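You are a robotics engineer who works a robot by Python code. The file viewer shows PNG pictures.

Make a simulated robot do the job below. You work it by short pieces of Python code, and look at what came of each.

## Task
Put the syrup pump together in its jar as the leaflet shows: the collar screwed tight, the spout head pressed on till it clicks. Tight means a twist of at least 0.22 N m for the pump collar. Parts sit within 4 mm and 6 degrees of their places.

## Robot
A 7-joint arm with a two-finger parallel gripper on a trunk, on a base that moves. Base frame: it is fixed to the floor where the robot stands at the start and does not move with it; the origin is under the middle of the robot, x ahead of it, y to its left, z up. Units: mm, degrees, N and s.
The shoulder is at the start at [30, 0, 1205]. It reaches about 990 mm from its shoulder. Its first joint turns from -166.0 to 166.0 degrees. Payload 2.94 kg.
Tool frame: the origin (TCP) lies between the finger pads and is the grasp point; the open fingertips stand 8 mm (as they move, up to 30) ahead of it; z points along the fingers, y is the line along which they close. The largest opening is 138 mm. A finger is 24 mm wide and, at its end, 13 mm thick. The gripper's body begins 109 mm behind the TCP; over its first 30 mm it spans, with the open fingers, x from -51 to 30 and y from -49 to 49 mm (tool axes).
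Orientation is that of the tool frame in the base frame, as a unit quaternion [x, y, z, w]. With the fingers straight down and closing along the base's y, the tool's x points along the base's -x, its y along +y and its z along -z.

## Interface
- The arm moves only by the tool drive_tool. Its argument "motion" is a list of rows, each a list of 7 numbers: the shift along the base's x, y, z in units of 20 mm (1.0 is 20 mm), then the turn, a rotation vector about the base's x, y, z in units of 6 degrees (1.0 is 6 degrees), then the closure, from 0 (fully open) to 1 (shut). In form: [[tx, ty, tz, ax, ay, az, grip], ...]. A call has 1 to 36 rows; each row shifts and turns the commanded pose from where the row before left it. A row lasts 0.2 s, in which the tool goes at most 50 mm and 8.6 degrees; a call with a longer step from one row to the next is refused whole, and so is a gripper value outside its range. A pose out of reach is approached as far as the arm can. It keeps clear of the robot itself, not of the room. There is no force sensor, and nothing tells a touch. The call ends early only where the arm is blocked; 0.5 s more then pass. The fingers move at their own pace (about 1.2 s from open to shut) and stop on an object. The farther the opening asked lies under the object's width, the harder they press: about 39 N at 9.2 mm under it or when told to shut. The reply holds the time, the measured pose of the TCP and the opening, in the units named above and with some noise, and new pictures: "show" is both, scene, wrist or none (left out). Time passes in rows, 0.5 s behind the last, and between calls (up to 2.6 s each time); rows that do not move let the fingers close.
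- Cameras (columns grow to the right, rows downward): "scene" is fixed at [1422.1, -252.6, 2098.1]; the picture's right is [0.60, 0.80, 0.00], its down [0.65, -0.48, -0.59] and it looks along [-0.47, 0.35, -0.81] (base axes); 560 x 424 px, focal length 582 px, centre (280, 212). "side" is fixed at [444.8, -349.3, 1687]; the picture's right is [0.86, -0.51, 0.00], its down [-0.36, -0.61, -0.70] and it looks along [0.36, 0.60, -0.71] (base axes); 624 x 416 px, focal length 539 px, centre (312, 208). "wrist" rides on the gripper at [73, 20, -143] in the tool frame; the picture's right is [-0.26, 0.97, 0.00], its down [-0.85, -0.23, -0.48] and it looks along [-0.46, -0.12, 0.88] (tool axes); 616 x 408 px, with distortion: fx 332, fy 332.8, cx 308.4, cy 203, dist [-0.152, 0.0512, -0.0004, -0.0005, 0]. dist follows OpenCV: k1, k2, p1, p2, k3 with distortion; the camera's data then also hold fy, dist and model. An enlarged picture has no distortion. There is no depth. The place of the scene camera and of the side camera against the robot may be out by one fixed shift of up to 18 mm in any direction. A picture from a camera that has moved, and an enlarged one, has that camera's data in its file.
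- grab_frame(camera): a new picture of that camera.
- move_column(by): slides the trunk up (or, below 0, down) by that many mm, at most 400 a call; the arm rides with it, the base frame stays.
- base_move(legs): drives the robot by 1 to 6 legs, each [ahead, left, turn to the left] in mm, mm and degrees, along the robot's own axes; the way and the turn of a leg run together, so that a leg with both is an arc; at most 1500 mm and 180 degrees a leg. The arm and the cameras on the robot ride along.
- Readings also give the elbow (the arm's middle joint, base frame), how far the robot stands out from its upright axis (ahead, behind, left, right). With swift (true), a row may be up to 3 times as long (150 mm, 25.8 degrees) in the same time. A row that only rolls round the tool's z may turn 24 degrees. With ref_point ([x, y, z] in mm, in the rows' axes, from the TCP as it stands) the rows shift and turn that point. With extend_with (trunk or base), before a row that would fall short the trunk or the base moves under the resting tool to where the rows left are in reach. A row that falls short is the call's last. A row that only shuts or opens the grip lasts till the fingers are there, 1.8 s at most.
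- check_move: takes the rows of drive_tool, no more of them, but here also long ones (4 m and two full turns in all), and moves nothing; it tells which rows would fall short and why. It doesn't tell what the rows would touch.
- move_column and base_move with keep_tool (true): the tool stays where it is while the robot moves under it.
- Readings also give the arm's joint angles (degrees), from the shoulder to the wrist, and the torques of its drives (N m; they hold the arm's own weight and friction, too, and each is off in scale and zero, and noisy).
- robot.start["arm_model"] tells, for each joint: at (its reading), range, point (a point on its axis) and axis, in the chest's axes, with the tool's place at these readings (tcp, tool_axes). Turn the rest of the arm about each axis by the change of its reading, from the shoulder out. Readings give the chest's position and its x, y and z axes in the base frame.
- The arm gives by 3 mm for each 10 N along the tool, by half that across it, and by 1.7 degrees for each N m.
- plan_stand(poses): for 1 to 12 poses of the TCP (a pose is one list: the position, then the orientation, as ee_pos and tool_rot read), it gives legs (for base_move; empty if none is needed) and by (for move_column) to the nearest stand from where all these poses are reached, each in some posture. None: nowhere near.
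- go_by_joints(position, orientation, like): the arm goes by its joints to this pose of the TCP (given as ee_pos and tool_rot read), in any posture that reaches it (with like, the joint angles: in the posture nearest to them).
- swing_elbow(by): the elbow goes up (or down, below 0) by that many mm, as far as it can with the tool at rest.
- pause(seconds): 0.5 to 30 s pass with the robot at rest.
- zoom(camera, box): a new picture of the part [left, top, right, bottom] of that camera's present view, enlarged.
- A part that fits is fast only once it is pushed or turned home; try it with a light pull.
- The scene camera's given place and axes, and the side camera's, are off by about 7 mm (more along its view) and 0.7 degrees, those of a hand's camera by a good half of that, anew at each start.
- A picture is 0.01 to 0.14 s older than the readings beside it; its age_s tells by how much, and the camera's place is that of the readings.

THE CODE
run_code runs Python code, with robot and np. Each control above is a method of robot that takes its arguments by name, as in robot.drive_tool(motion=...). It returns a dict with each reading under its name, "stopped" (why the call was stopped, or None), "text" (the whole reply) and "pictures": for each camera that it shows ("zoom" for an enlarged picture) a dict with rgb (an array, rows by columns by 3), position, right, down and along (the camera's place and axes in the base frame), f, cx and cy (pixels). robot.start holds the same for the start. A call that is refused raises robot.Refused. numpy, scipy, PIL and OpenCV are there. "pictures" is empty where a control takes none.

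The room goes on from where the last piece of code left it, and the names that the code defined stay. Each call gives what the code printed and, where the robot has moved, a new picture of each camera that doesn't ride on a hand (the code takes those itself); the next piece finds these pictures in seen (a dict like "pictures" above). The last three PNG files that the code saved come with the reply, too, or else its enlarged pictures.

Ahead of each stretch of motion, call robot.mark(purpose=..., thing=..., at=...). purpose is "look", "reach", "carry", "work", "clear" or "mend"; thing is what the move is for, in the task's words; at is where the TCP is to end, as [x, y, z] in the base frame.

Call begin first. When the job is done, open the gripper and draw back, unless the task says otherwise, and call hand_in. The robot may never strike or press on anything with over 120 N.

Request:
begin()

```text
The code runs in /workdir/runs/start0.
clock: 0.0
ee_pos: [424.4, 100.4, 1290.5]
tool_rot: [-0.001, 1.0, -0.001, 0.001]
width: 137.9
joint angles: [-33.3, 3.8, -20.3, 92.0, 1.3, 84.5, 12.8]
joint torques: [0.8, -10.84, -0.01, -7.57, 0.04, -0.19, 0.22]
elbow: [86.0, 21.5, 1563.5]
trunk travel left (down, up): [-425.0, 29.0]
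robot x, y, heading: [0.7, 0.3, -0.1]
stands out: [477.0, 283.0, 283.0, 283.0]
chest position: [0.2, 0.2, 1204.5]
chest axes: [[1.0, 0.0, 0.0], [0.0, 1.0, 0.0], [0.0, 0.0, 1.0]]
at 0 s; pictures: scene, side
```

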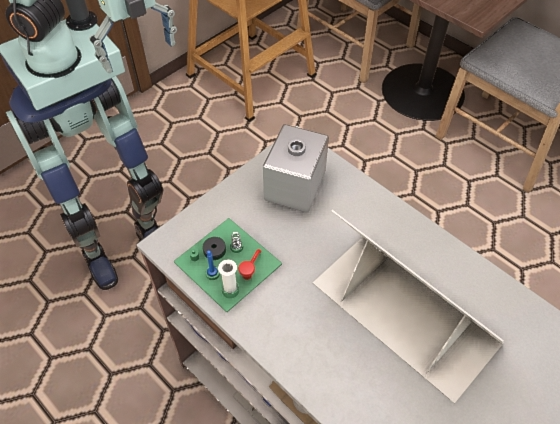

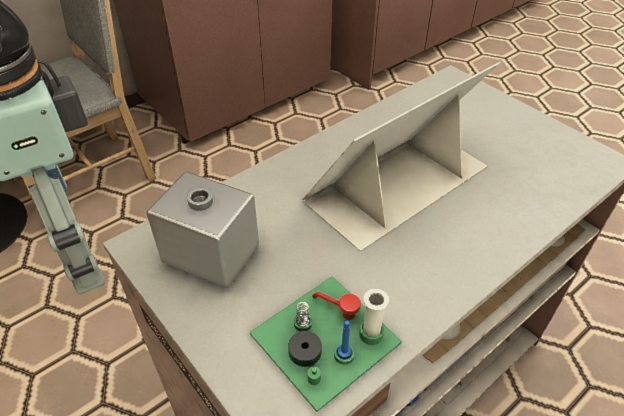

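```python
from PIL import Image
import json
print({k:v for k,v in robot.start.items() if k not in('pictures',)})
for k,p in robot.start['pictures'].items():
    print(k,{a:b for a,b in p.items() if a!='rgb'})
z1=robot.zoom(camera='side',box=[245,265,405,415])
z2=robot.zoom(camera='scene',box=[170,210,290,315])
w=robot.grab_frame(camera='wrist')
Image.fromarray(z1['pictures']['zoom']['rgb']).save('a.png')
Image.fromarray(z2['pictures']['zoom']['rgb']).save('b.png')
Image.fromarray(w['pictures']['wrist']['rgb']).save('c.png')
print(z1['text']);print(w['text'])
print({a:b for a,b in z1['pictures']['zoom'].items() if a!='rgb'},z1['pictures']['zoom']['rgb'].shape)
print({a:b for a,b in w['pictures']['wrist'].items() if a!='rgb'})
```

```text
{'stopped': None, 'text': 'clock: 0.0\nee_pos: [424.4, 100.4, 1290.5]\ntool_rot: [-0.001, 1.0, -0.001, 0.001]\nwidth: 137.9\njoint angles: [-33.3, 3.8, -20.3, 92.0, 1.3, 84.5, 12.8]\njoint torques: [0.8, -10.84, -0.01, -7.57, 0.04, -0.19, 0.22]\nelbow: [86.0, 21.5, 1563.5]\ntrunk travel left (down, up): [-425.0, 29.0]\nrobot x, y, heading: [0.7, 0.3, -0.1]\nstands out: [477.0, 283.0, 283.0, 283.0]\nchest position: [0.2, 0.2, 1204.5]\nchest axes: [[1.0, 0.0, 0.0], [0.0, 1.0, 0.0], [0.0, 0.0, 1.0]]', 'clock': 0.0, 'ee_pos': [424.4, 100.4, 1290.5], 'tool_rot': [-0.001, 1.0, -0.001, 0.001], 'width': 137.9, 'joint angles': [-33.3, 3.8, -20.3, 92.0, 1.3, 84.5, 12.8], 'joint torques': [0.8, -10.84, -0.01, -7.57, 0.04, -0.19, 0.22], 'elbow': [86.0, 21.5, 1563.5], 'trunk travel left (down, up)': [-425.0, 29.0], 'robot x, y, heading': [0.7, 0.3, -0.1], 'stands out': [477.0, 283.0, 283.0, 283.0], 'chest position': [0.2, 0.2, 1204.5], 'chest axes': [[1.0, 0.0, 0.0], [0.0, 1.0, 0.0], [0.0, 0.0, 1.0]], 'arm_model': {'at': [-33.25, 3.76, -20.33, 92.0,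 1.31, 84.46, 12.83], 'range': [[-164.0, 164.0], [-84.0, 118.0], [-147.0, 147.0], [2.0, 147.0], [-164.0, 164.0], [-115.0, 115.0], [-172.0, 172.0]], 'point': [[30.0, 0.0, -140.0], [30.0, 0.0, 0.0], [35.9, 3.9, 107.8], [83.1, 20.6, 357.1], [194.8, 46.8, 380.3], [425.8, 99.5, 357.4], [425.8, 99.5, 287.4]], 'axis': [[0.0, 0.0, -1.0], [-0.5483, 0.8363, 0.0], [0.0549, 0.036, 0.9978], [-0.2242, 0.9743, -0.0228], [0.9705, 0.2211, -0.0964], [-0.2222, 0.975, -0.0001], [0.0002, -0.0001, -1.0]], 'slides': [False, False, False, False, False, False, False], 'tcp': [425.8, 99.4, 85.4], 'tool_axes': [[-1.0, -0.0002, -0.0002], [-0.0002, 1.0, -0.0001], [0.0002, -0.0001, -1.0]]}}
scene {'position': array([1422.1, -252.6, 2098.1]), 'right': array([0.596, 0.803, 0.   ]), 'down': array([ 0.6498, -0.4823, -0.5876]), 'along': array([-0.4718,  0.3502, -0.8092]), 'f': 582.5, 'cx': 280.0, 'cy': 212.0, 'age_s': 0.056}
wrist {'position': array([ 353.3,  119.5, 1431.5]), 'right': array([0.2629, 0.9648, 0.0011]), 'down': array([ 0.8488, -0.2319,  0.4752]), 'along': array([ 0.4587, -0.124 , -0.8799]), 'f': 332.0, 'cx': 308.4, 'cy': 203.0, 'fy': 332.8, 'dist': array([-0.152 ,  0.0512, -0.0004, -0.0005,  0.    ]), 'model': 'radial', 'age_s': 0.047}
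side {'position': array([ 444.8, -349.3, 1687. ]), 'right': array([ 0.8599, -0.5105,  0.    ]), 'down': array([-0.3638, -0.6128, -0.7015]), 'along': array([ 0.3581,  0.6032, -0.7126]), 'f': 539.4, 'cx': 312.0, 'cy': 208.0, 'age_s': 0.088}
2.77 times; it has an f, cx and cy of its own
taken
{'position': array([ 444.8, -349.3, 1687. ]), 'right': array([ 0.8599, -0.5105,  0.    ]), 'down': array([-0.3638, -0.6128, -0.7015]), 'along': array([ 0.3581,  0.6032, -0.7126]), 'f': 1495.9, 'cx': 275.9, 'cy': -158.1, 'age_s': 0.088} (416, 624, 3)
{'position': array([ 353.3,  119.5, 1431.5]), 'right': array([0.2629, 0.9648, 0.0011]), 'down': array([ 0.8488, -0.2319,  0.4752]), 'along': array([ 0.4587, -0.124 , -0.8799]), 'f': 332.0, 'cx': 308.4, 'cy': 203.0, 'fy': 332.8, 'dist': array([-0.152 ,  0.0512, -0.0004, -0.0005,  0.    ]), 'model': 'radial', 'age_s': 0.047}
at 0 s; pictures: a.png, b.png, c.png
```

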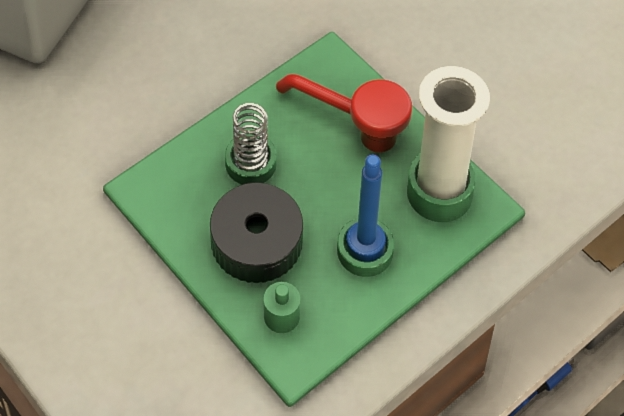

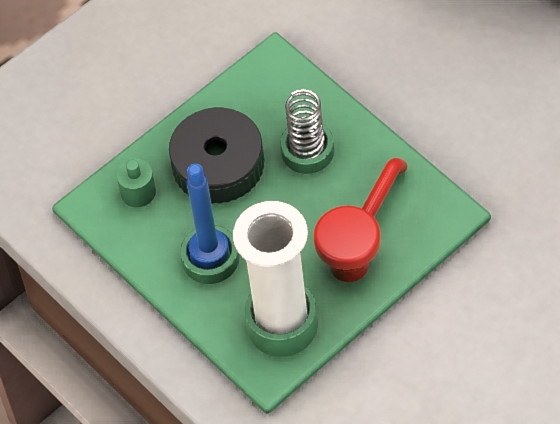

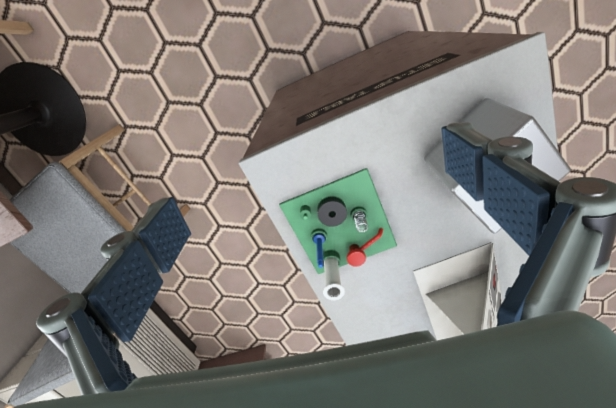

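```python
import numpy as np, cv2
from scipy.spatial.transform import Rotation as Rot
def Z(cam,box,name=None,scale=1):
    p=robot.zoom(camera=cam,box=box)['pictures']['zoom']
    if name: 
        im=Image.fromarray(p['rgb'])
        if scale!=1: im=im.resize((int(im.width*scale),int(im.height*scale)),Image.BICUBIC)
        im.save(name)
    return p
def ray(p,u,v):
    if 'dist' in p and p['dist'] is not None:
        K=np.array([[p['f'],0,p['cx']],[0,p.get('fy',p['f']),p['cy']],[0,0,1.]])
        x,y=cv2.undistortPoints(np.array([[[u,v]]],float),K,np.array(p['dist']))[0,0]
    else:
        x,y=(u-p['cx'])/p['f'],(v-p['cy'])/p['f']
    d=np.array(p['along'])+x*np.array(p['right'])+y*np.array(p['down'])
    return np.array(p['position'],float),d/np.linalg.norm(d)
def proj(p,X):
    X=np.atleast_2d(X)-np.array(p['position'])
    x=X@np.array(p['right']);y=X@np.array(p['down']);z=X@np.array(p['along'])
    x=x/z;y=y/z
    if 'dist' in p and p['dist'] is not None:
        k1,k2,p1,p2,k3=p['dist'];r2=x*x+y*y
        s=1+k1*r2+k2*r2*r2+k3*r2**3
        x,y=x*s+2*p1*x*y+p2*(r2+2*x*x),y*s+p1*(r2+2*y*y)+2*p2*x*y
    return np.stack([p['cx']+p['f']*x,p['cy']+p.get('fy',p['f'])*y],1).squeeze()
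def tri(*obs):
    A=np.zeros((3,3));b=np.zeros(3);rs=[]
    for p,u,v in obs:
        o,d=ray(p,u,v);M=np.eye(3)-np.outer(d,d);A+=M;b+=M@o;rs.append((o,M))
    X=np.linalg.solve(A,b)
    return X.round(1),[round(float(np.linalg.norm(M@(X-o))),1) for o,M in rs]
def onz(p,u,v,z):
    o,d=ray(p,u,v);return (o+d*(z-o[2])/d[2]).round(1)
S1=z1['pictures']['zoom'];C1=z2['pictures']['zoom'];W0=w['pictures']['wrist']
side=robot.start['pictures']['side'];scene=robot.start['pictures']['scene']
for n,a,b in [('mat near-left',(290,405),(53,210)),('mat2',(104,188),(275,33)),('mat3',(332,32),(491,216)),('mat4',(525,212),(268,412)),
  ('barrel top',(454,95),(270,231)),('piston top',(373,160),(194,169)),('collar hole',(256,222),(215,145)),('head top',(381,102),(347,231)),('spring top',(250,115),(303,102)),('peg top',(282,288),(133,164)),('spout',(291,80),(398,164))]:
    print(n,tri((S1,*a),(C1,*b)))
J1=Z('side',[130,160,290,300],'a.png');J2=Z('scene',[245,115,345,215],'b.png')
WZ=Z('wrist',[400,220,540,350],'c.png')
```

```text
mat near-left (array([646.6, -17.9, 823.7]), [6.1, 6.1])
mat2 (array([616.6, 170.6, 823.5]), [5.8, 5.8])
mat3 (array([814.9, 201.7, 823.9]), [5.3, 5.3])
mat4 (array([844.4,  13.4, 825.1]), [5.9, 5.9])
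barrel top (array([803.2,  52.2, 939.4]), [6.3, 6.3])
piston top (array([738.6,  41.7, 933.3]), [5.9, 5.9])
collar hole (array([682.8,  83.4, 850.5]), [5.7, 5.7])
head top (array([792.8, 109. , 868.4]), [5.8, 5.8])
spring top (array([708.6, 135.2, 883.7]), [5.8, 5.8])
peg top (array([670.7,  31.8, 861.5]), [6.0, 6.0])
spout (array([759.9, 169.2, 844.5]), [6.1, 6.1])
at 0 s; pictures: a.png, b.png, c.png
```

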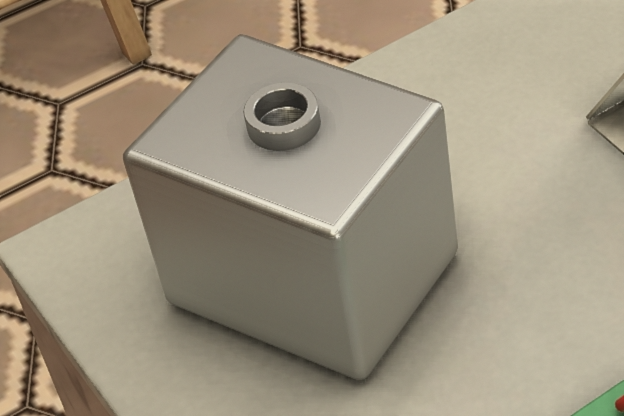

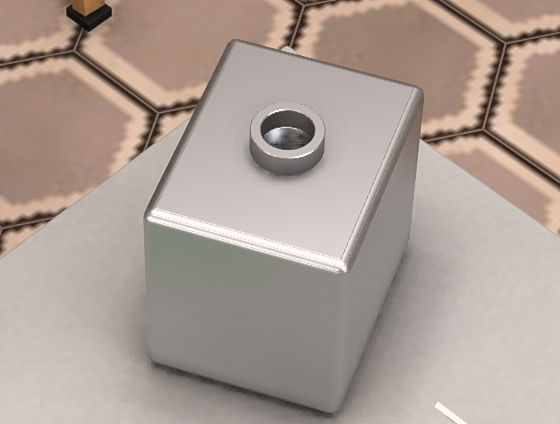

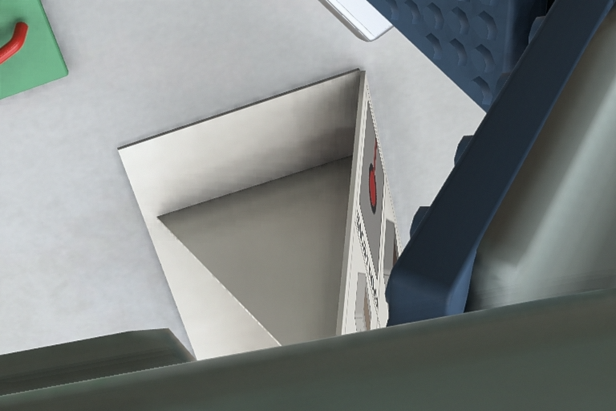

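```python
print('neck',tri((J1,282,108),(J2,287,129)))
for n,a,b in [('jar c1',(127,153),(233,40)),('c2',(241,35),(421,89)),('c3',(443,103),(346,269)),('c4',(336,234),(146,217)),('bot',(362,378),(150,363))]:
    print(n,tri((J1,*a),(J2,*b)))
L1=Z('side',[290,50,520,260],'a.png');L2=Z('scene',[300,200,520,410],'b.png')
```

```text
neck (array([632.5, 384.5, 985.1]), [4.9, 4.9])
jar c1 (array([538. , 414.9, 966.4]), [4.3, 4.3])
c2 (array([641.2, 484.4, 965.6]), [4.2, 4.2])
c3 (array([728.7, 354.4, 967.5]), [5.3, 5.3])
c4 (array([623.9, 285.2, 966. ]), [4.0, 4.0])
bot (array([623.3, 284.8, 821.7]), [3.5, 3.5])
at 0 s; pictures: a.png, b.png
```

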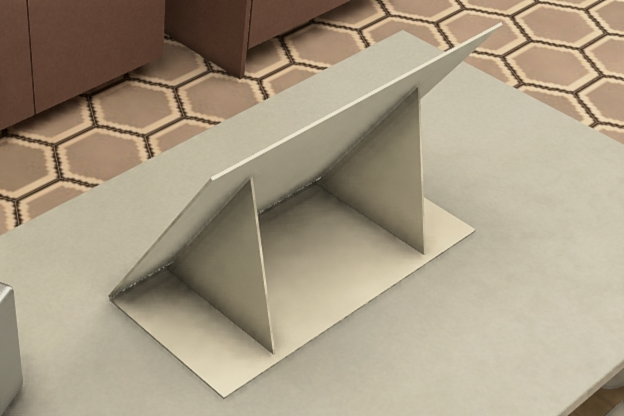

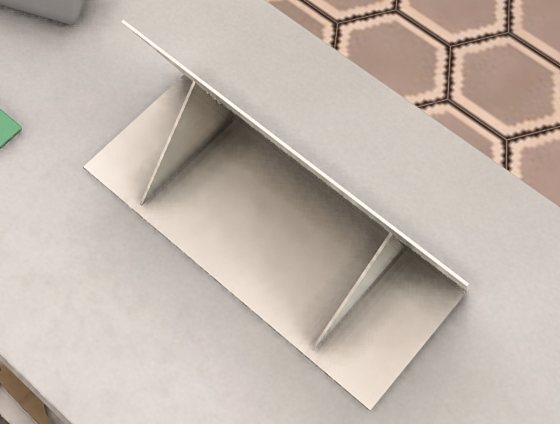

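```python
for n,a,b in [('top near',(212,178),(123,21)),('top far',(502,23),(467,287)),('base back near',(225,398),(83,166)),('base back far',(476,231),(371,409))]:
    print(n,tri((L1,*a),(L2,*b)))
print('front near',onz(L1,109,298,821))
for uv in [(104,244),(452,66),(624,160),(320,500)]:print(onz(side,*uv,820))
print('table corner',onz(scene,139,243,820),onz(scene,500,424,820),onz(scene,560,307,820))
print(onz(WZ,119,148,821),onz(WZ,361,69,821))
```

```text
top near (array([ 899. ,  272.7, 1087.1]), [4.7, 4.7])
top far (array([1317.1,  334.1, 1087.1]), [3.4, 3.4])
base back near (array([902.8, 229.1, 822.9]), [6.1, 6.1])
base back far (array([1321.7,  294.1,  820.9]), [6.1, 6.1])
front near [873.7 415.7 821. ]
[447.3 517.4 820. ]
[1556.7  688.7  820. ]
[1628.7  134.   820. ]
[ 582.8 -139.8  820. ]
table corner [537.8 -54.7 820. ] [1409.3  344.5  820. ] [1310.1  676.   820. ]
[917.2 229.1 821. ] [887.4 422.3 821. ]
at 0 s; pictures: none, as the robot has not moved
```

```python
Sa=Z('side',[310,278,414,347],'a.png',1.5);Sb=Z('side',[270,325,374,394],'b.png',1.5);Sc=Z('side',[255,280,359,349],'c.png',1.5)
```

```text
at 0 s; pictures: a.png, b.png, c.png
```

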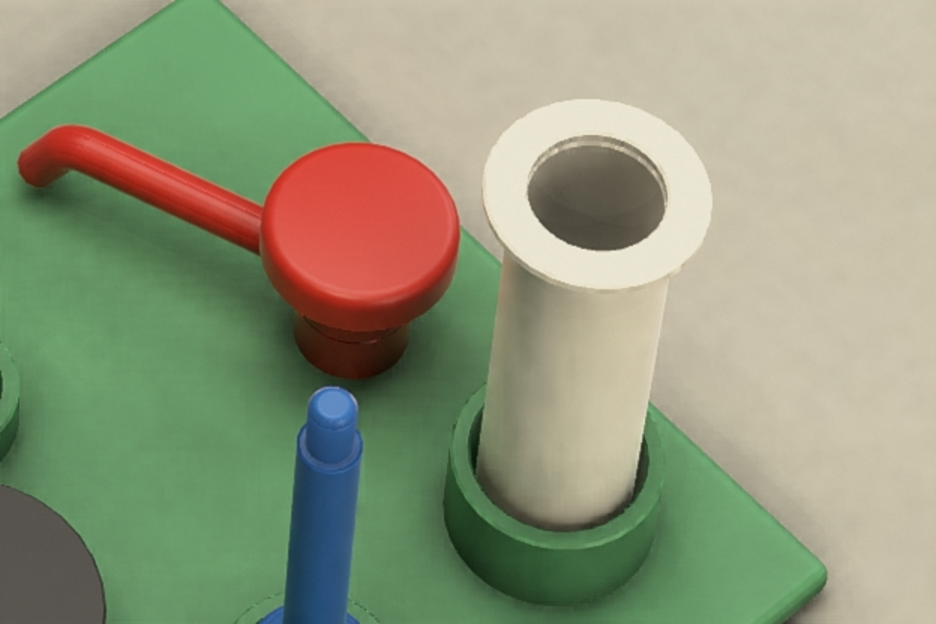

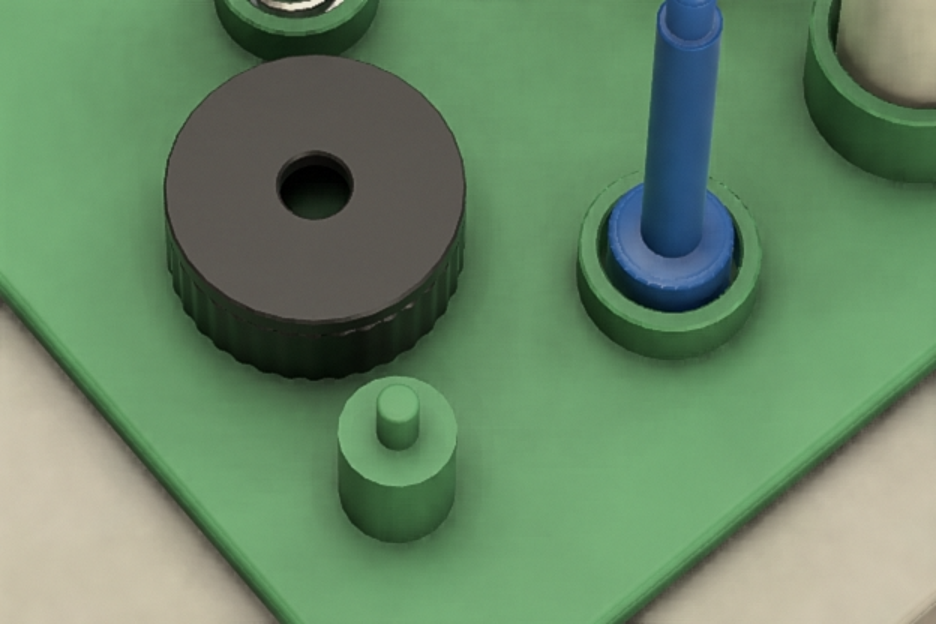

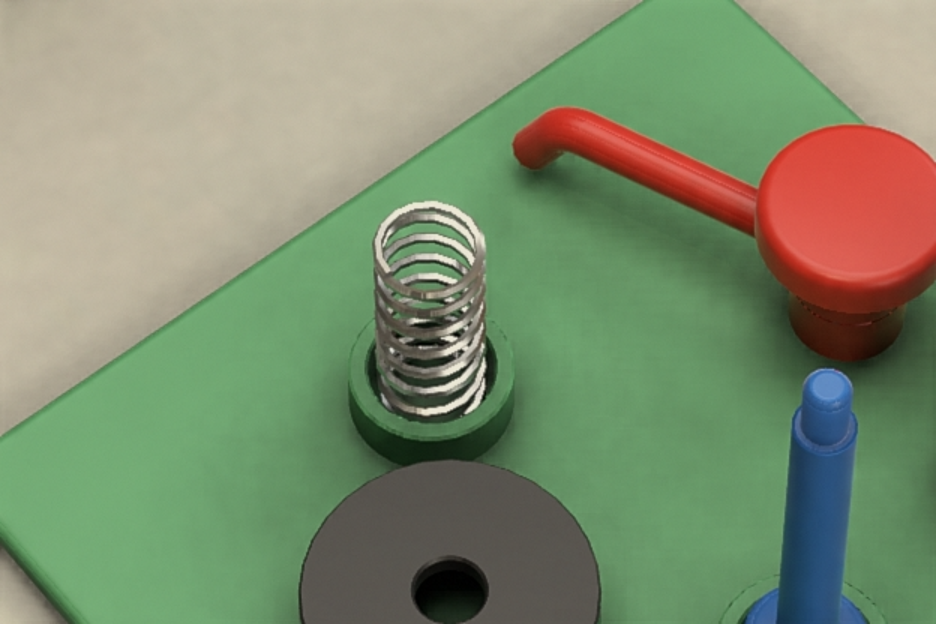

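```python
Ca=Z('scene',[180,228,273,299],'a.png',1.8);Wa=Z('wrist',[285,190,400,305],'b.png',1.8);Wb=Z('wrist',[290,190,393,258],'c.png',1.6)
```

```text
at 0 s; pictures: a.png, b.png, c.png
```

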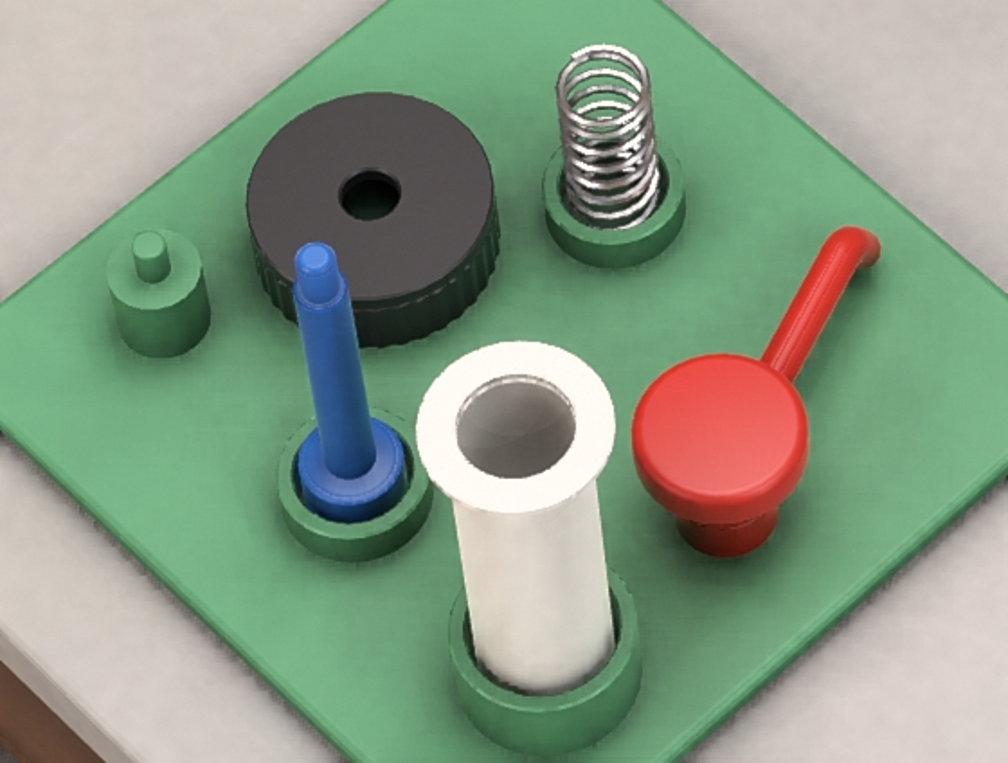

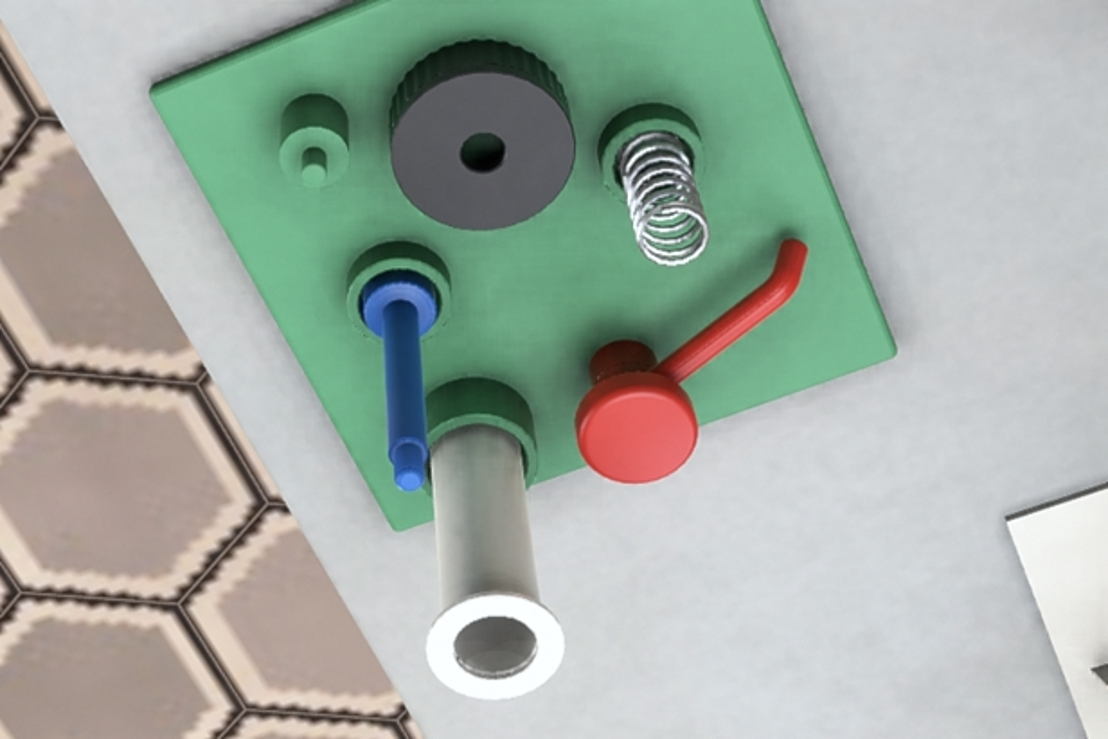

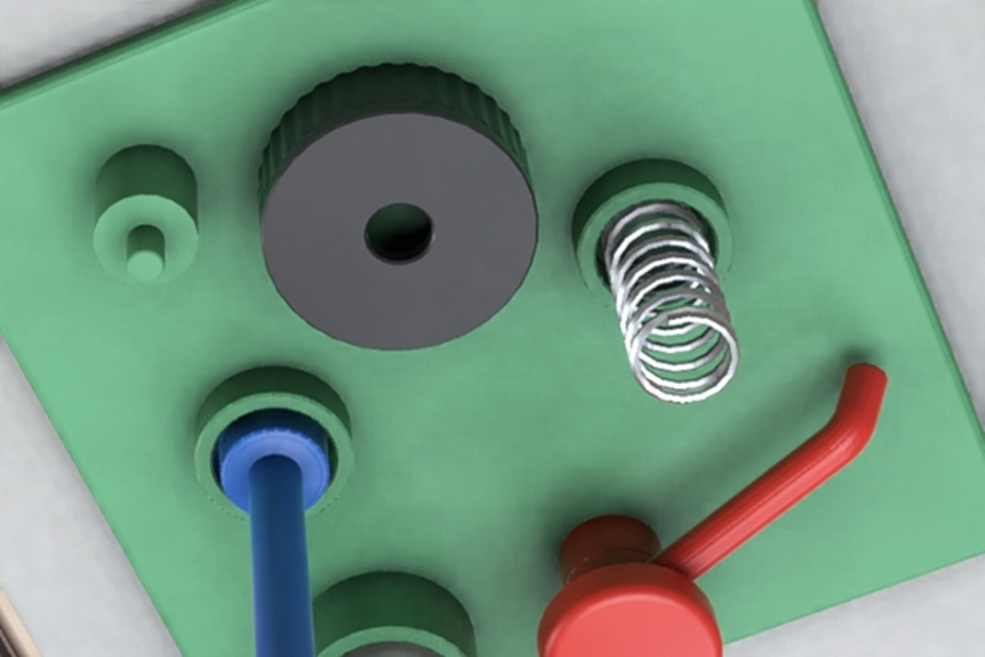

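```python
R0=Rot.from_quat([0,1,0,0])
def Rz(a):return Rot.from_euler('z',a,degrees=True)
def Ry(a):return Rot.from_euler('y',a,degrees=True)
def Rx(a):return Rot.from_euler('x',a,degrees=True)
def pose(p,R):return [float(x) for x in p]+[float(x) for x in R.as_quat()]
Rl=Ry(-22)*R0
Pl=np.array([620,470,1350])-Rl.apply([73,20,-143]);print(Pl)
P=[pose([803,52,960],R0),pose([803,52,1100],R0),pose([793,109,880],R0),pose([683,83,860],R0),pose([632,385,1010],R0),pose([632,385,1180],R0),pose(Pl,Rl)]
r=robot.plan_stand(poses=P);print(r['text'])
cam={'position':Pl+Rl.apply([73,20,-143]),'right':Rl.apply([-.26,.97,0]),'down':Rl.apply([-.85,-.23,-.48]),'along':Rl.apply([-.46,-.12,.88]),'f':332,'fy':332.8,'cx':308.4,'cy':203,'dist':W0['dist']}
print(proj(cam,[[899,273,1087],[1317,334,1087],[874,416,821],[1292,480,821],[632,385,985]]))
```

```text
[ 741.25316424  450.         1244.75899012]
legs: [[225.0, 0.0, 0.0]]
by: 0.0
[[187.94380285 214.4792654 ]
 [313.1729987  319.57783412]
 [282.81539363  60.75201625]
 [355.32924561 204.01592503]
 [173.94984233 -91.5648667 ]]
at 0 s; pictures: scene, side
```

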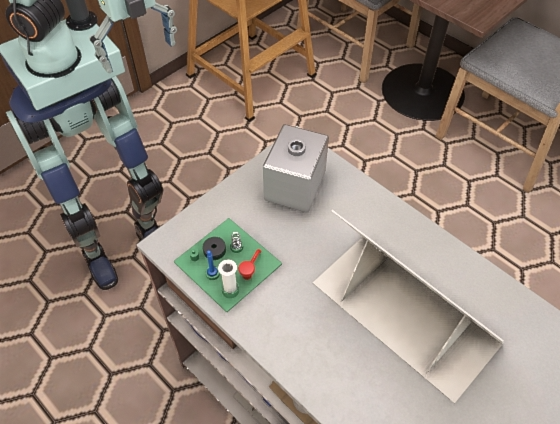

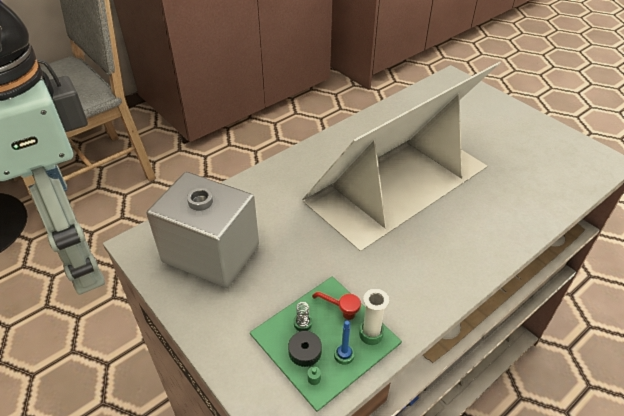

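```python
def rows_for(p0,R0_,wps):
    rows=[];p=np.array(p0,float);R=R0_
    for q,Rq in wps:
        q=np.array(q,float)
        rows.append([*((q-p)/20),*((Rq*R.inv()).as_rotvec(degrees=True)/6),0.0]);p=q;R=Rq
    return [[float(x) for x in r] for r in rows]
p0=np.array(robot.start['ee_pos'])
for b in [(135,130),(160,110)]:
    s=np.array([*b,0])
    wps=[(Pl-s,Rl)]+[(np.array(q)-s,R0) for q in [(803,52,1020),(803,52,960),(803,52,1030),(632,385,1150),(632,385,1010),(632,385,1100),(793,109,1000),(793,109,875),(683,83,860)]]
    print(b,robot.check_move(motion=rows_for(p0,R0,wps))['text'])
```

```text
(135, 130) every row is in reach
(160, 110) every row is in reach
at 0 s; pictures: scene, side
```

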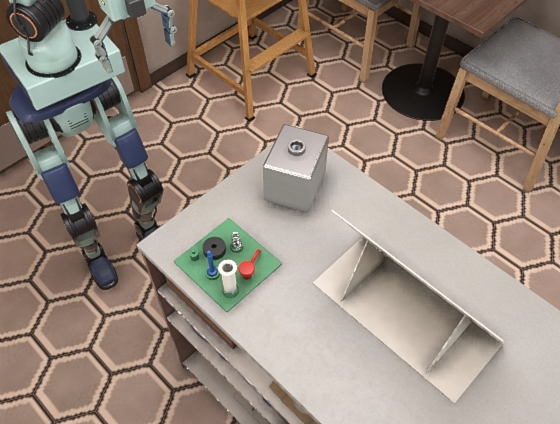

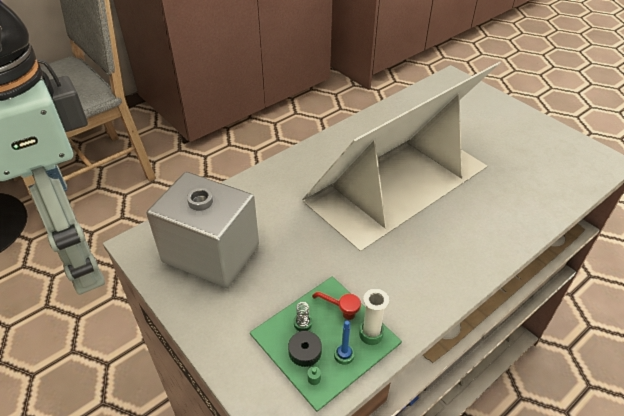

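```python
LOG=[]
def rd(r):
    LOG.append({k:v for k,v in r.items() if k!='pictures'})
    print('t',r['clock'],'pos',r['ee_pos'],'rot',r['tool_rot'],'w',r['width'],'stopped',r['stopped'])
    print('  j',r['joint angles'],'tq',r['joint torques'])
robot.mark(purpose='look',thing='leaflet',at=[741,450,1245])
r=robot.base_move(legs=[[140,125,0]]);print(r['text']);LOG.append(r)
W1=robot.grab_frame(camera='wrist')['pictures']['wrist'];Image.fromarray(W1['rgb']).save('a.png')
print({a:b for a,b in W1.items() if a!='rgb'})
```

```text
clock: 2.0
ee_pos: [562.9, 223.7, 1289.7]
tool_rot: [0.002, 1.0, 0.0, 0.0]
width: 137.9
joint angles: [-33.3, 3.8, -20.3, 92.0, 1.3, 84.4, 12.8]
joint torques: [1.03, -10.62, 0.11, -7.8, 0.08, -0.12, 0.2]
elbow: [217.6, 142.7, 1562.7]
trunk travel left (down, up): [-425.0, 29.0]
robot x, y, heading: [138.5, 124.4, -0.3]
stands out: [477.0, 283.0, 283.0, 283.0]
chest position: [137.0, 124.5, 1205.0]
chest axes: [[1.0, -0.0046, -0.0003], [0.0046, 1.0, -0.0002], [0.0003, 0.0002, 1.0]]
{'position': array([ 489.2,  243.4, 1431.8]), 'right': array([ 0.2659,  0.964 , -0.0011]), 'down': array([ 0.8475, -0.2332,  0.4767]), 'along': array([ 0.4593, -0.1276, -0.8791]), 'f': 332.0, 'cx': 308.4, 'cy': 203.0, 'fy': 332.8, 'dist': array([-0.152 ,  0.0512, -0.0004, -0.0005,  0.    ]), 'model': 'radial', 'age_s': 0.024}
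at 2 s; pictures: scene, side, a.png
```

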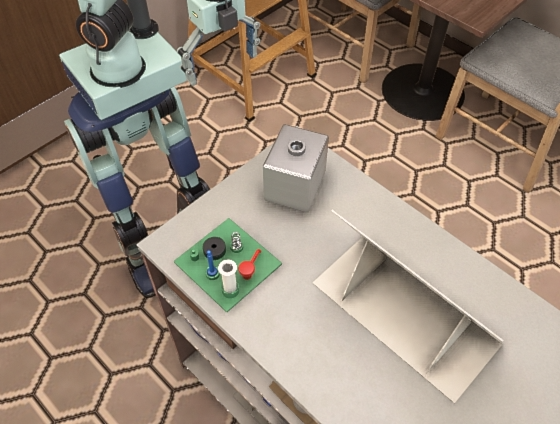

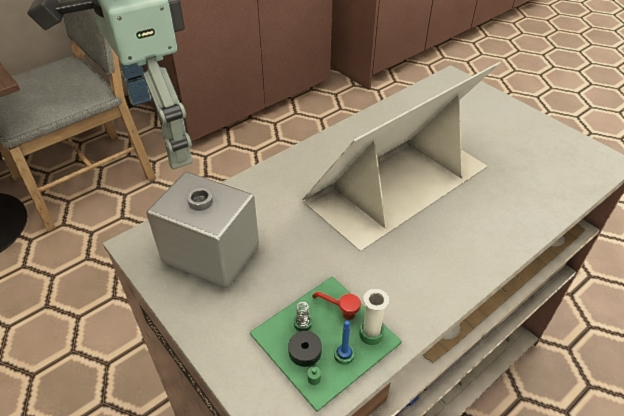

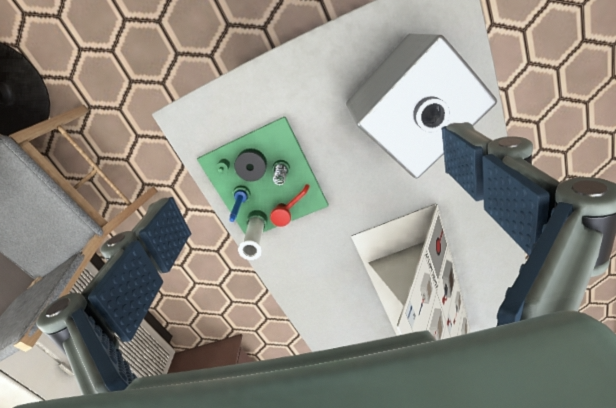

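```python
W1n=Z('wrist',[380,80,483,148],'a.png',1.5);W1m=Z('wrist',[190,130,340,265],'b.png',1.8);W1l=Z('wrist',[370,200,500,350],'c.png',1.8)
```

```text
at 2 s; pictures: a.png, b.png, c.png
```

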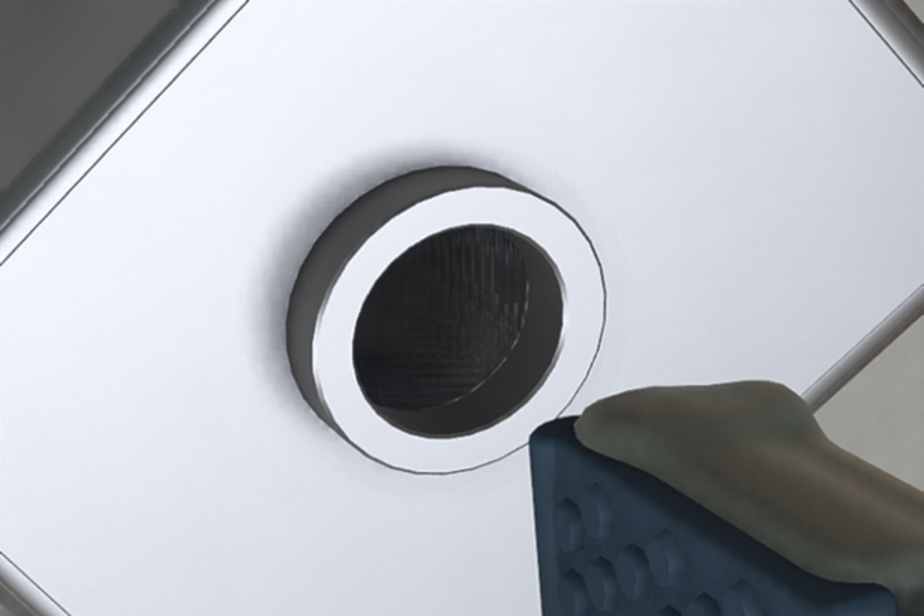

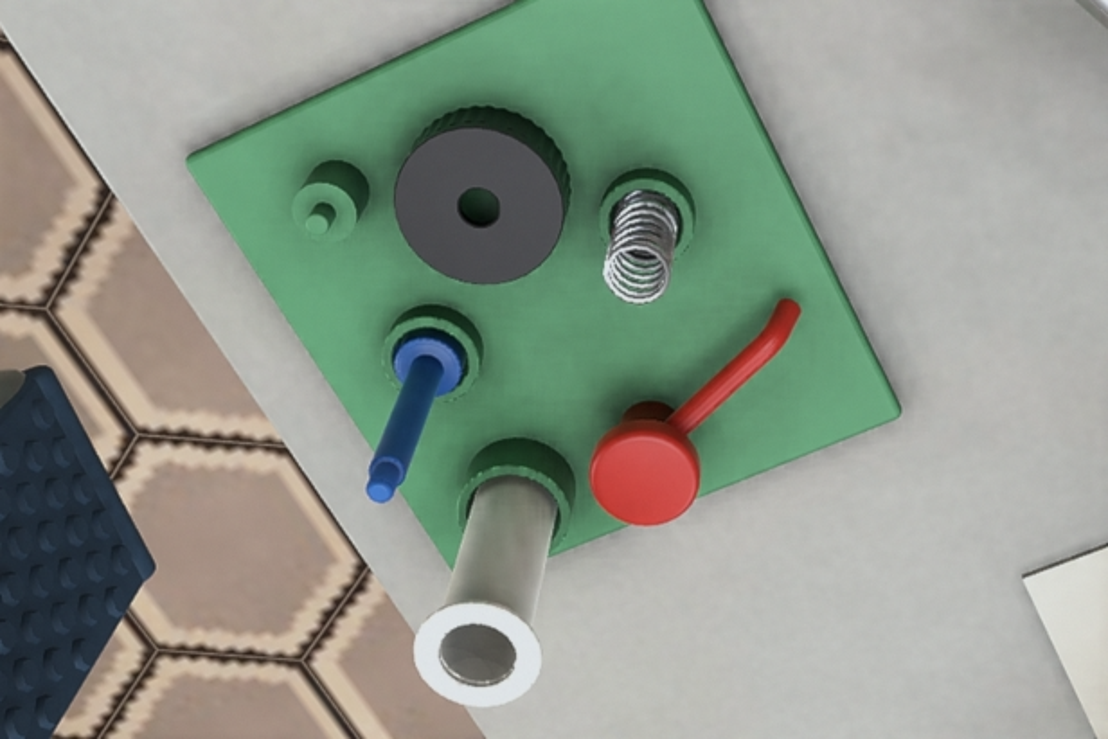

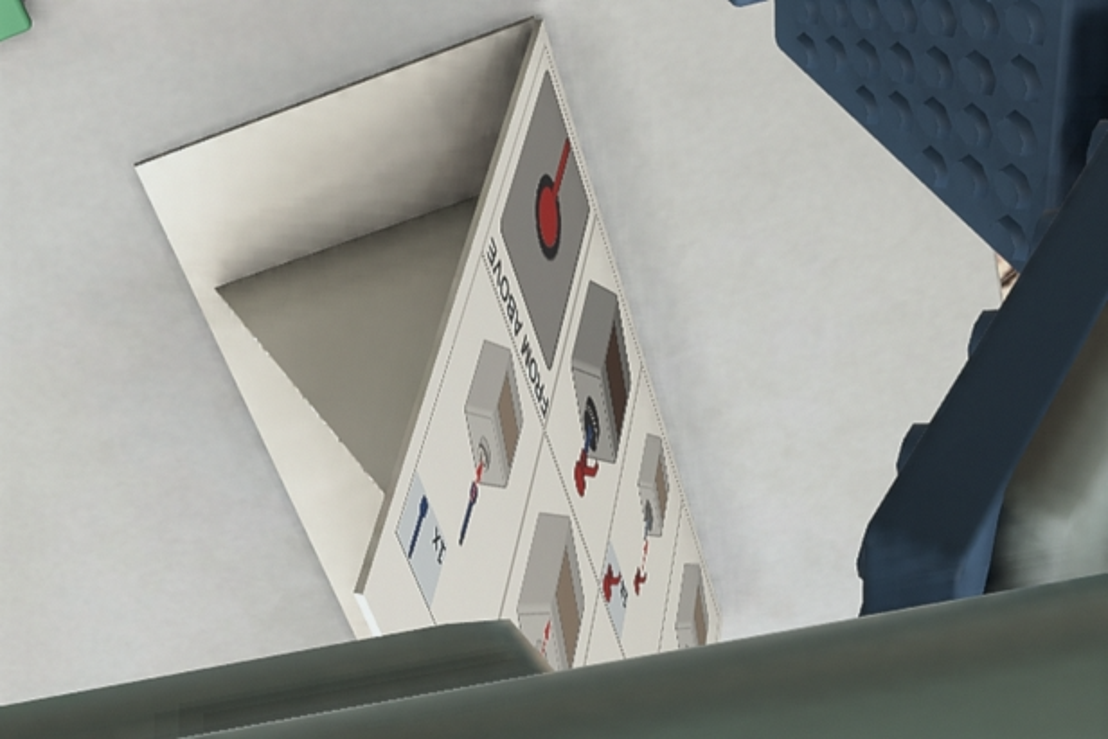

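```python
from scipy.spatial.transform import Slerp
class St: pass
st=St(); st.p=np.array(r['ee_pos'],float); st.R=Rot.from_quat(r['tool_rot']); st.g=0.0
def gw(w):return float(np.clip(1-w/138.0,0,1))
def send(poses,show=None,**kw):
    # poses: list of (p,R,g) absolute commanded poses
    out=None
    for i in range(0,len(poses),36):
        ch=poses[i:i+36];rows=[];p,R=st.p,st.R
        for q,Rq,g in ch:
            q=np.array(q,float)
            rows.append([float(x) for x in [*((q-p)/20),*((Rq*R.inv()).as_rotvec(degrees=True)/6),g]]);p,R=q,Rq
        a=dict(motion=rows,**kw)
        if show:a['show']=show
        out=robot.drive_tool(**a);rd(out)
        st.p,st.R,st.g=p,R,ch[-1][2]
        st.last=out
        if out['stopped']:
            print(out['text']);break
    print('  cmd',st.p.round(1),'err',(np.array(out['ee_pos'])-st.p).round(1),(Rot.from_quat(out['tool_rot'])*st.R.inv()).as_rotvec(degrees=True).round(2))
    return out
def line(p1,R1=None,g=None,n=None,v=36,w=6.5,start=None,ease=True):
    p0,Ra,g0=start if start else (st.p,st.R,st.g)
    p1=np.array(p1,float);R1=Ra if R1 is None else R1;g=g0 if g is None else g
    rv=(R1*Ra.inv()).as_rotvec(degrees=True)
    if n is None:n=int(max(1,np.ceil(max(np.linalg.norm(p1-p0)/v,np.linalg.norm(rv)/w)*(1.25 if ease else 1))))
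    out=[]
    for i in range(1,n+1):
        t=i/n;s=(0.5*t+0.5*(3*t*t-2*t**3)) if ease else t
        out.append((p0+(p1-p0)*s,Rot.from_rotvec(rv*s,degrees=True)*Ra,g0+(g-g0)*t))
    return out
def curve(pts,R1=None,g=None,v=36,w=6.5,start=None,rad=45,rspan=(0,1),gspan=(0,1),n=None):
    # rounded polyline through pts, eased
    p0,Ra,g0=start if start else (st.p,st.R,st.g)
    R1=Ra if R1 is None else R1;g=g0 if g is None else g
    P=[np.array(p0,float)]+[np.array(q,float) for q in pts];D=[P[0]]
    for i in range(1,len(P)-1):
        a,b,c=P[i-1],P[i],P[i+1];la,lc=np.linalg.norm(a-b),np.linalg.norm(c-b)
        ra=min(rad,la*(0.5 if i>1 else 0.9));rc=min(rad,lc*(0.5 if i<len(P)-2 else 0.9))
        A=b+(a-b)/la*ra;C=b+(c-b)/lc*rc
        for t in np.linspace(0,1,20):D.append((1-t)**2*A+2*t*(1-t)*b+t*t*C)
    D.append(P[-1]);D=np.array(D);S=np.r_[0,np.cumsum(np.linalg.norm(np.diff(D,axis=0),axis=1))]
    rv=(R1*Ra.inv()).as_rotvec(degrees=True)
    if n is None:n=int(max(1,np.ceil(1.35*max(S[-1]/v,np.linalg.norm(rv)/w/(rspan[1]-rspan[0])))))
    out=[]
    for i in range(1,n+1):
        t=i/n;s=0.3*t+0.7*(3*t*t-2*t**3)
        p=np.array([np.interp(s*S[-1],S,D[:,k]) for k in range(3)])
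        sr=np.clip((s-rspan[0])/(rspan[1]-rspan[0]),0,1);sg=np.clip((s-gspan[0])/(gspan[1]-gspan[0]),0,1)
        out.append((p,Rot.from_rotvec(rv*sr,degrees=True)*Ra,float(g0+(g-g0)*sg)))
    return out
robot.mark(purpose='look',thing='leaflet',at=[741,450,1245])
r=send(line(Pl,Rl))
W2=robot.grab_frame(camera='wrist')['pictures']['wrist'];Image.fromarray(W2['rgb']).save('a.png')
```

```text
t 4.7 pos [739.1, 449.3, 1243.4] rot [0.0, 0.982, 0.002, 0.188] w 137.9 stopped None
  j [-43.0, 32.6, -14.5, 62.7, -3.7, 66.8, 32.7] tq [0.98, -19.4, -0.64, -7.75, -0.18, -0.95, 0.19]
  cmd [ 741.3  450.  1244.8] err [-2.2 -0.7 -1.4] [0.23 0.32 0.04]
at 5 s; pictures: scene, side, a.png
```

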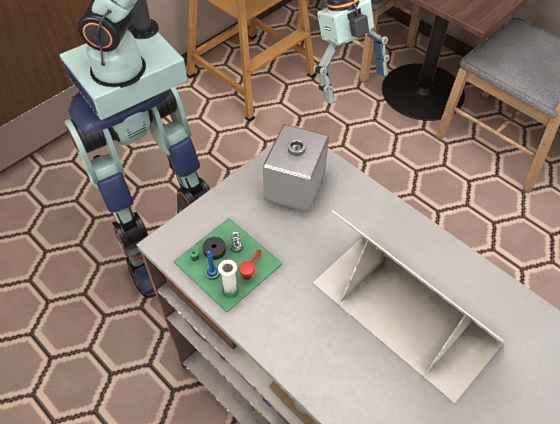

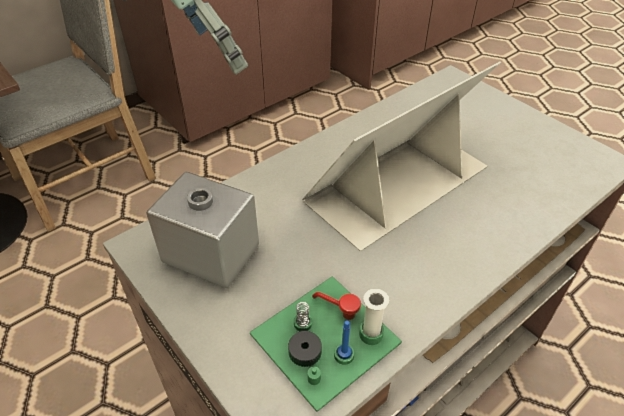

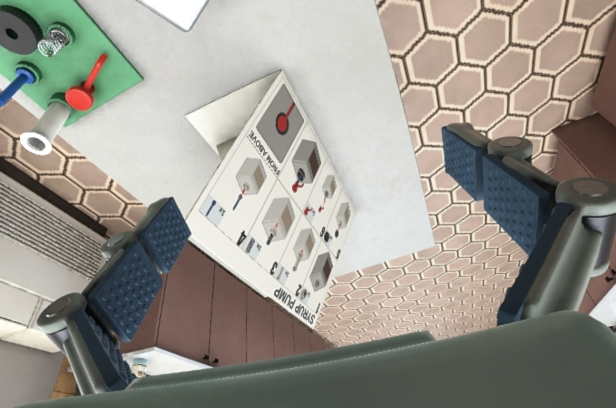

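```python
tiles=[]
for u in (170,255):
    for v in (55,110,165,220,275):
        tiles.append(Z('wrist',[u,v,u+103,v+68]))
# page corners in raw picture: TL, TR, BR, BL
cs=[(313,329),(184,236),(282,70),(356,210)]
def nrm(p,u,v):
    o,d=ray(p,u,v);return np.array([d@p['right'],d@p['down']])/(d@p['along'])
N=np.array([nrm(W2,*c) for c in cs],np.float32)
Wd,Hd=1700,1220;m=40
H=cv2.getPerspectiveTransform(np.array([[m,m],[Wd-m,m],[Wd-m,Hd-m],[m,Hd-m]],np.float32),N)
gx,gy=np.meshgrid(np.arange(Wd),np.arange(Hd));q=H@np.stack([gx.ravel(),gy.ravel(),np.ones(gx.size)]);nx,ny=(q[0]/q[2]).reshape(Hd,Wd),(q[1]/q[2]).reshape(Hd,Wd)
acc=np.zeros((Hd,Wd,3));wt=np.zeros((Hd,Wd))
for t in tiles:
    mx,my=(t['cx']+t['f']*nx).astype(np.float32),(t['cy']+t['f']*ny).astype(np.float32)
    h,w_=t['rgb'].shape[:2];ww=np.clip(np.minimum(np.minimum(mx,w_-1-mx),np.minimum(my,h-1-my)),0,30)
    acc+=cv2.remap(t['rgb'],mx,my,cv2.INTER_CUBIC)*ww[...,None];wt+=ww
page=(acc/np.maximum(wt,1e-6)[...,None]).clip(0,255).astype(np.uint8);Image.fromarray(page).save('page.png')
W2m=Z('wrist',[0,0,160,165],'b.png',1.8)
```

```text
at 5 s; pictures: page.png, b.png
```

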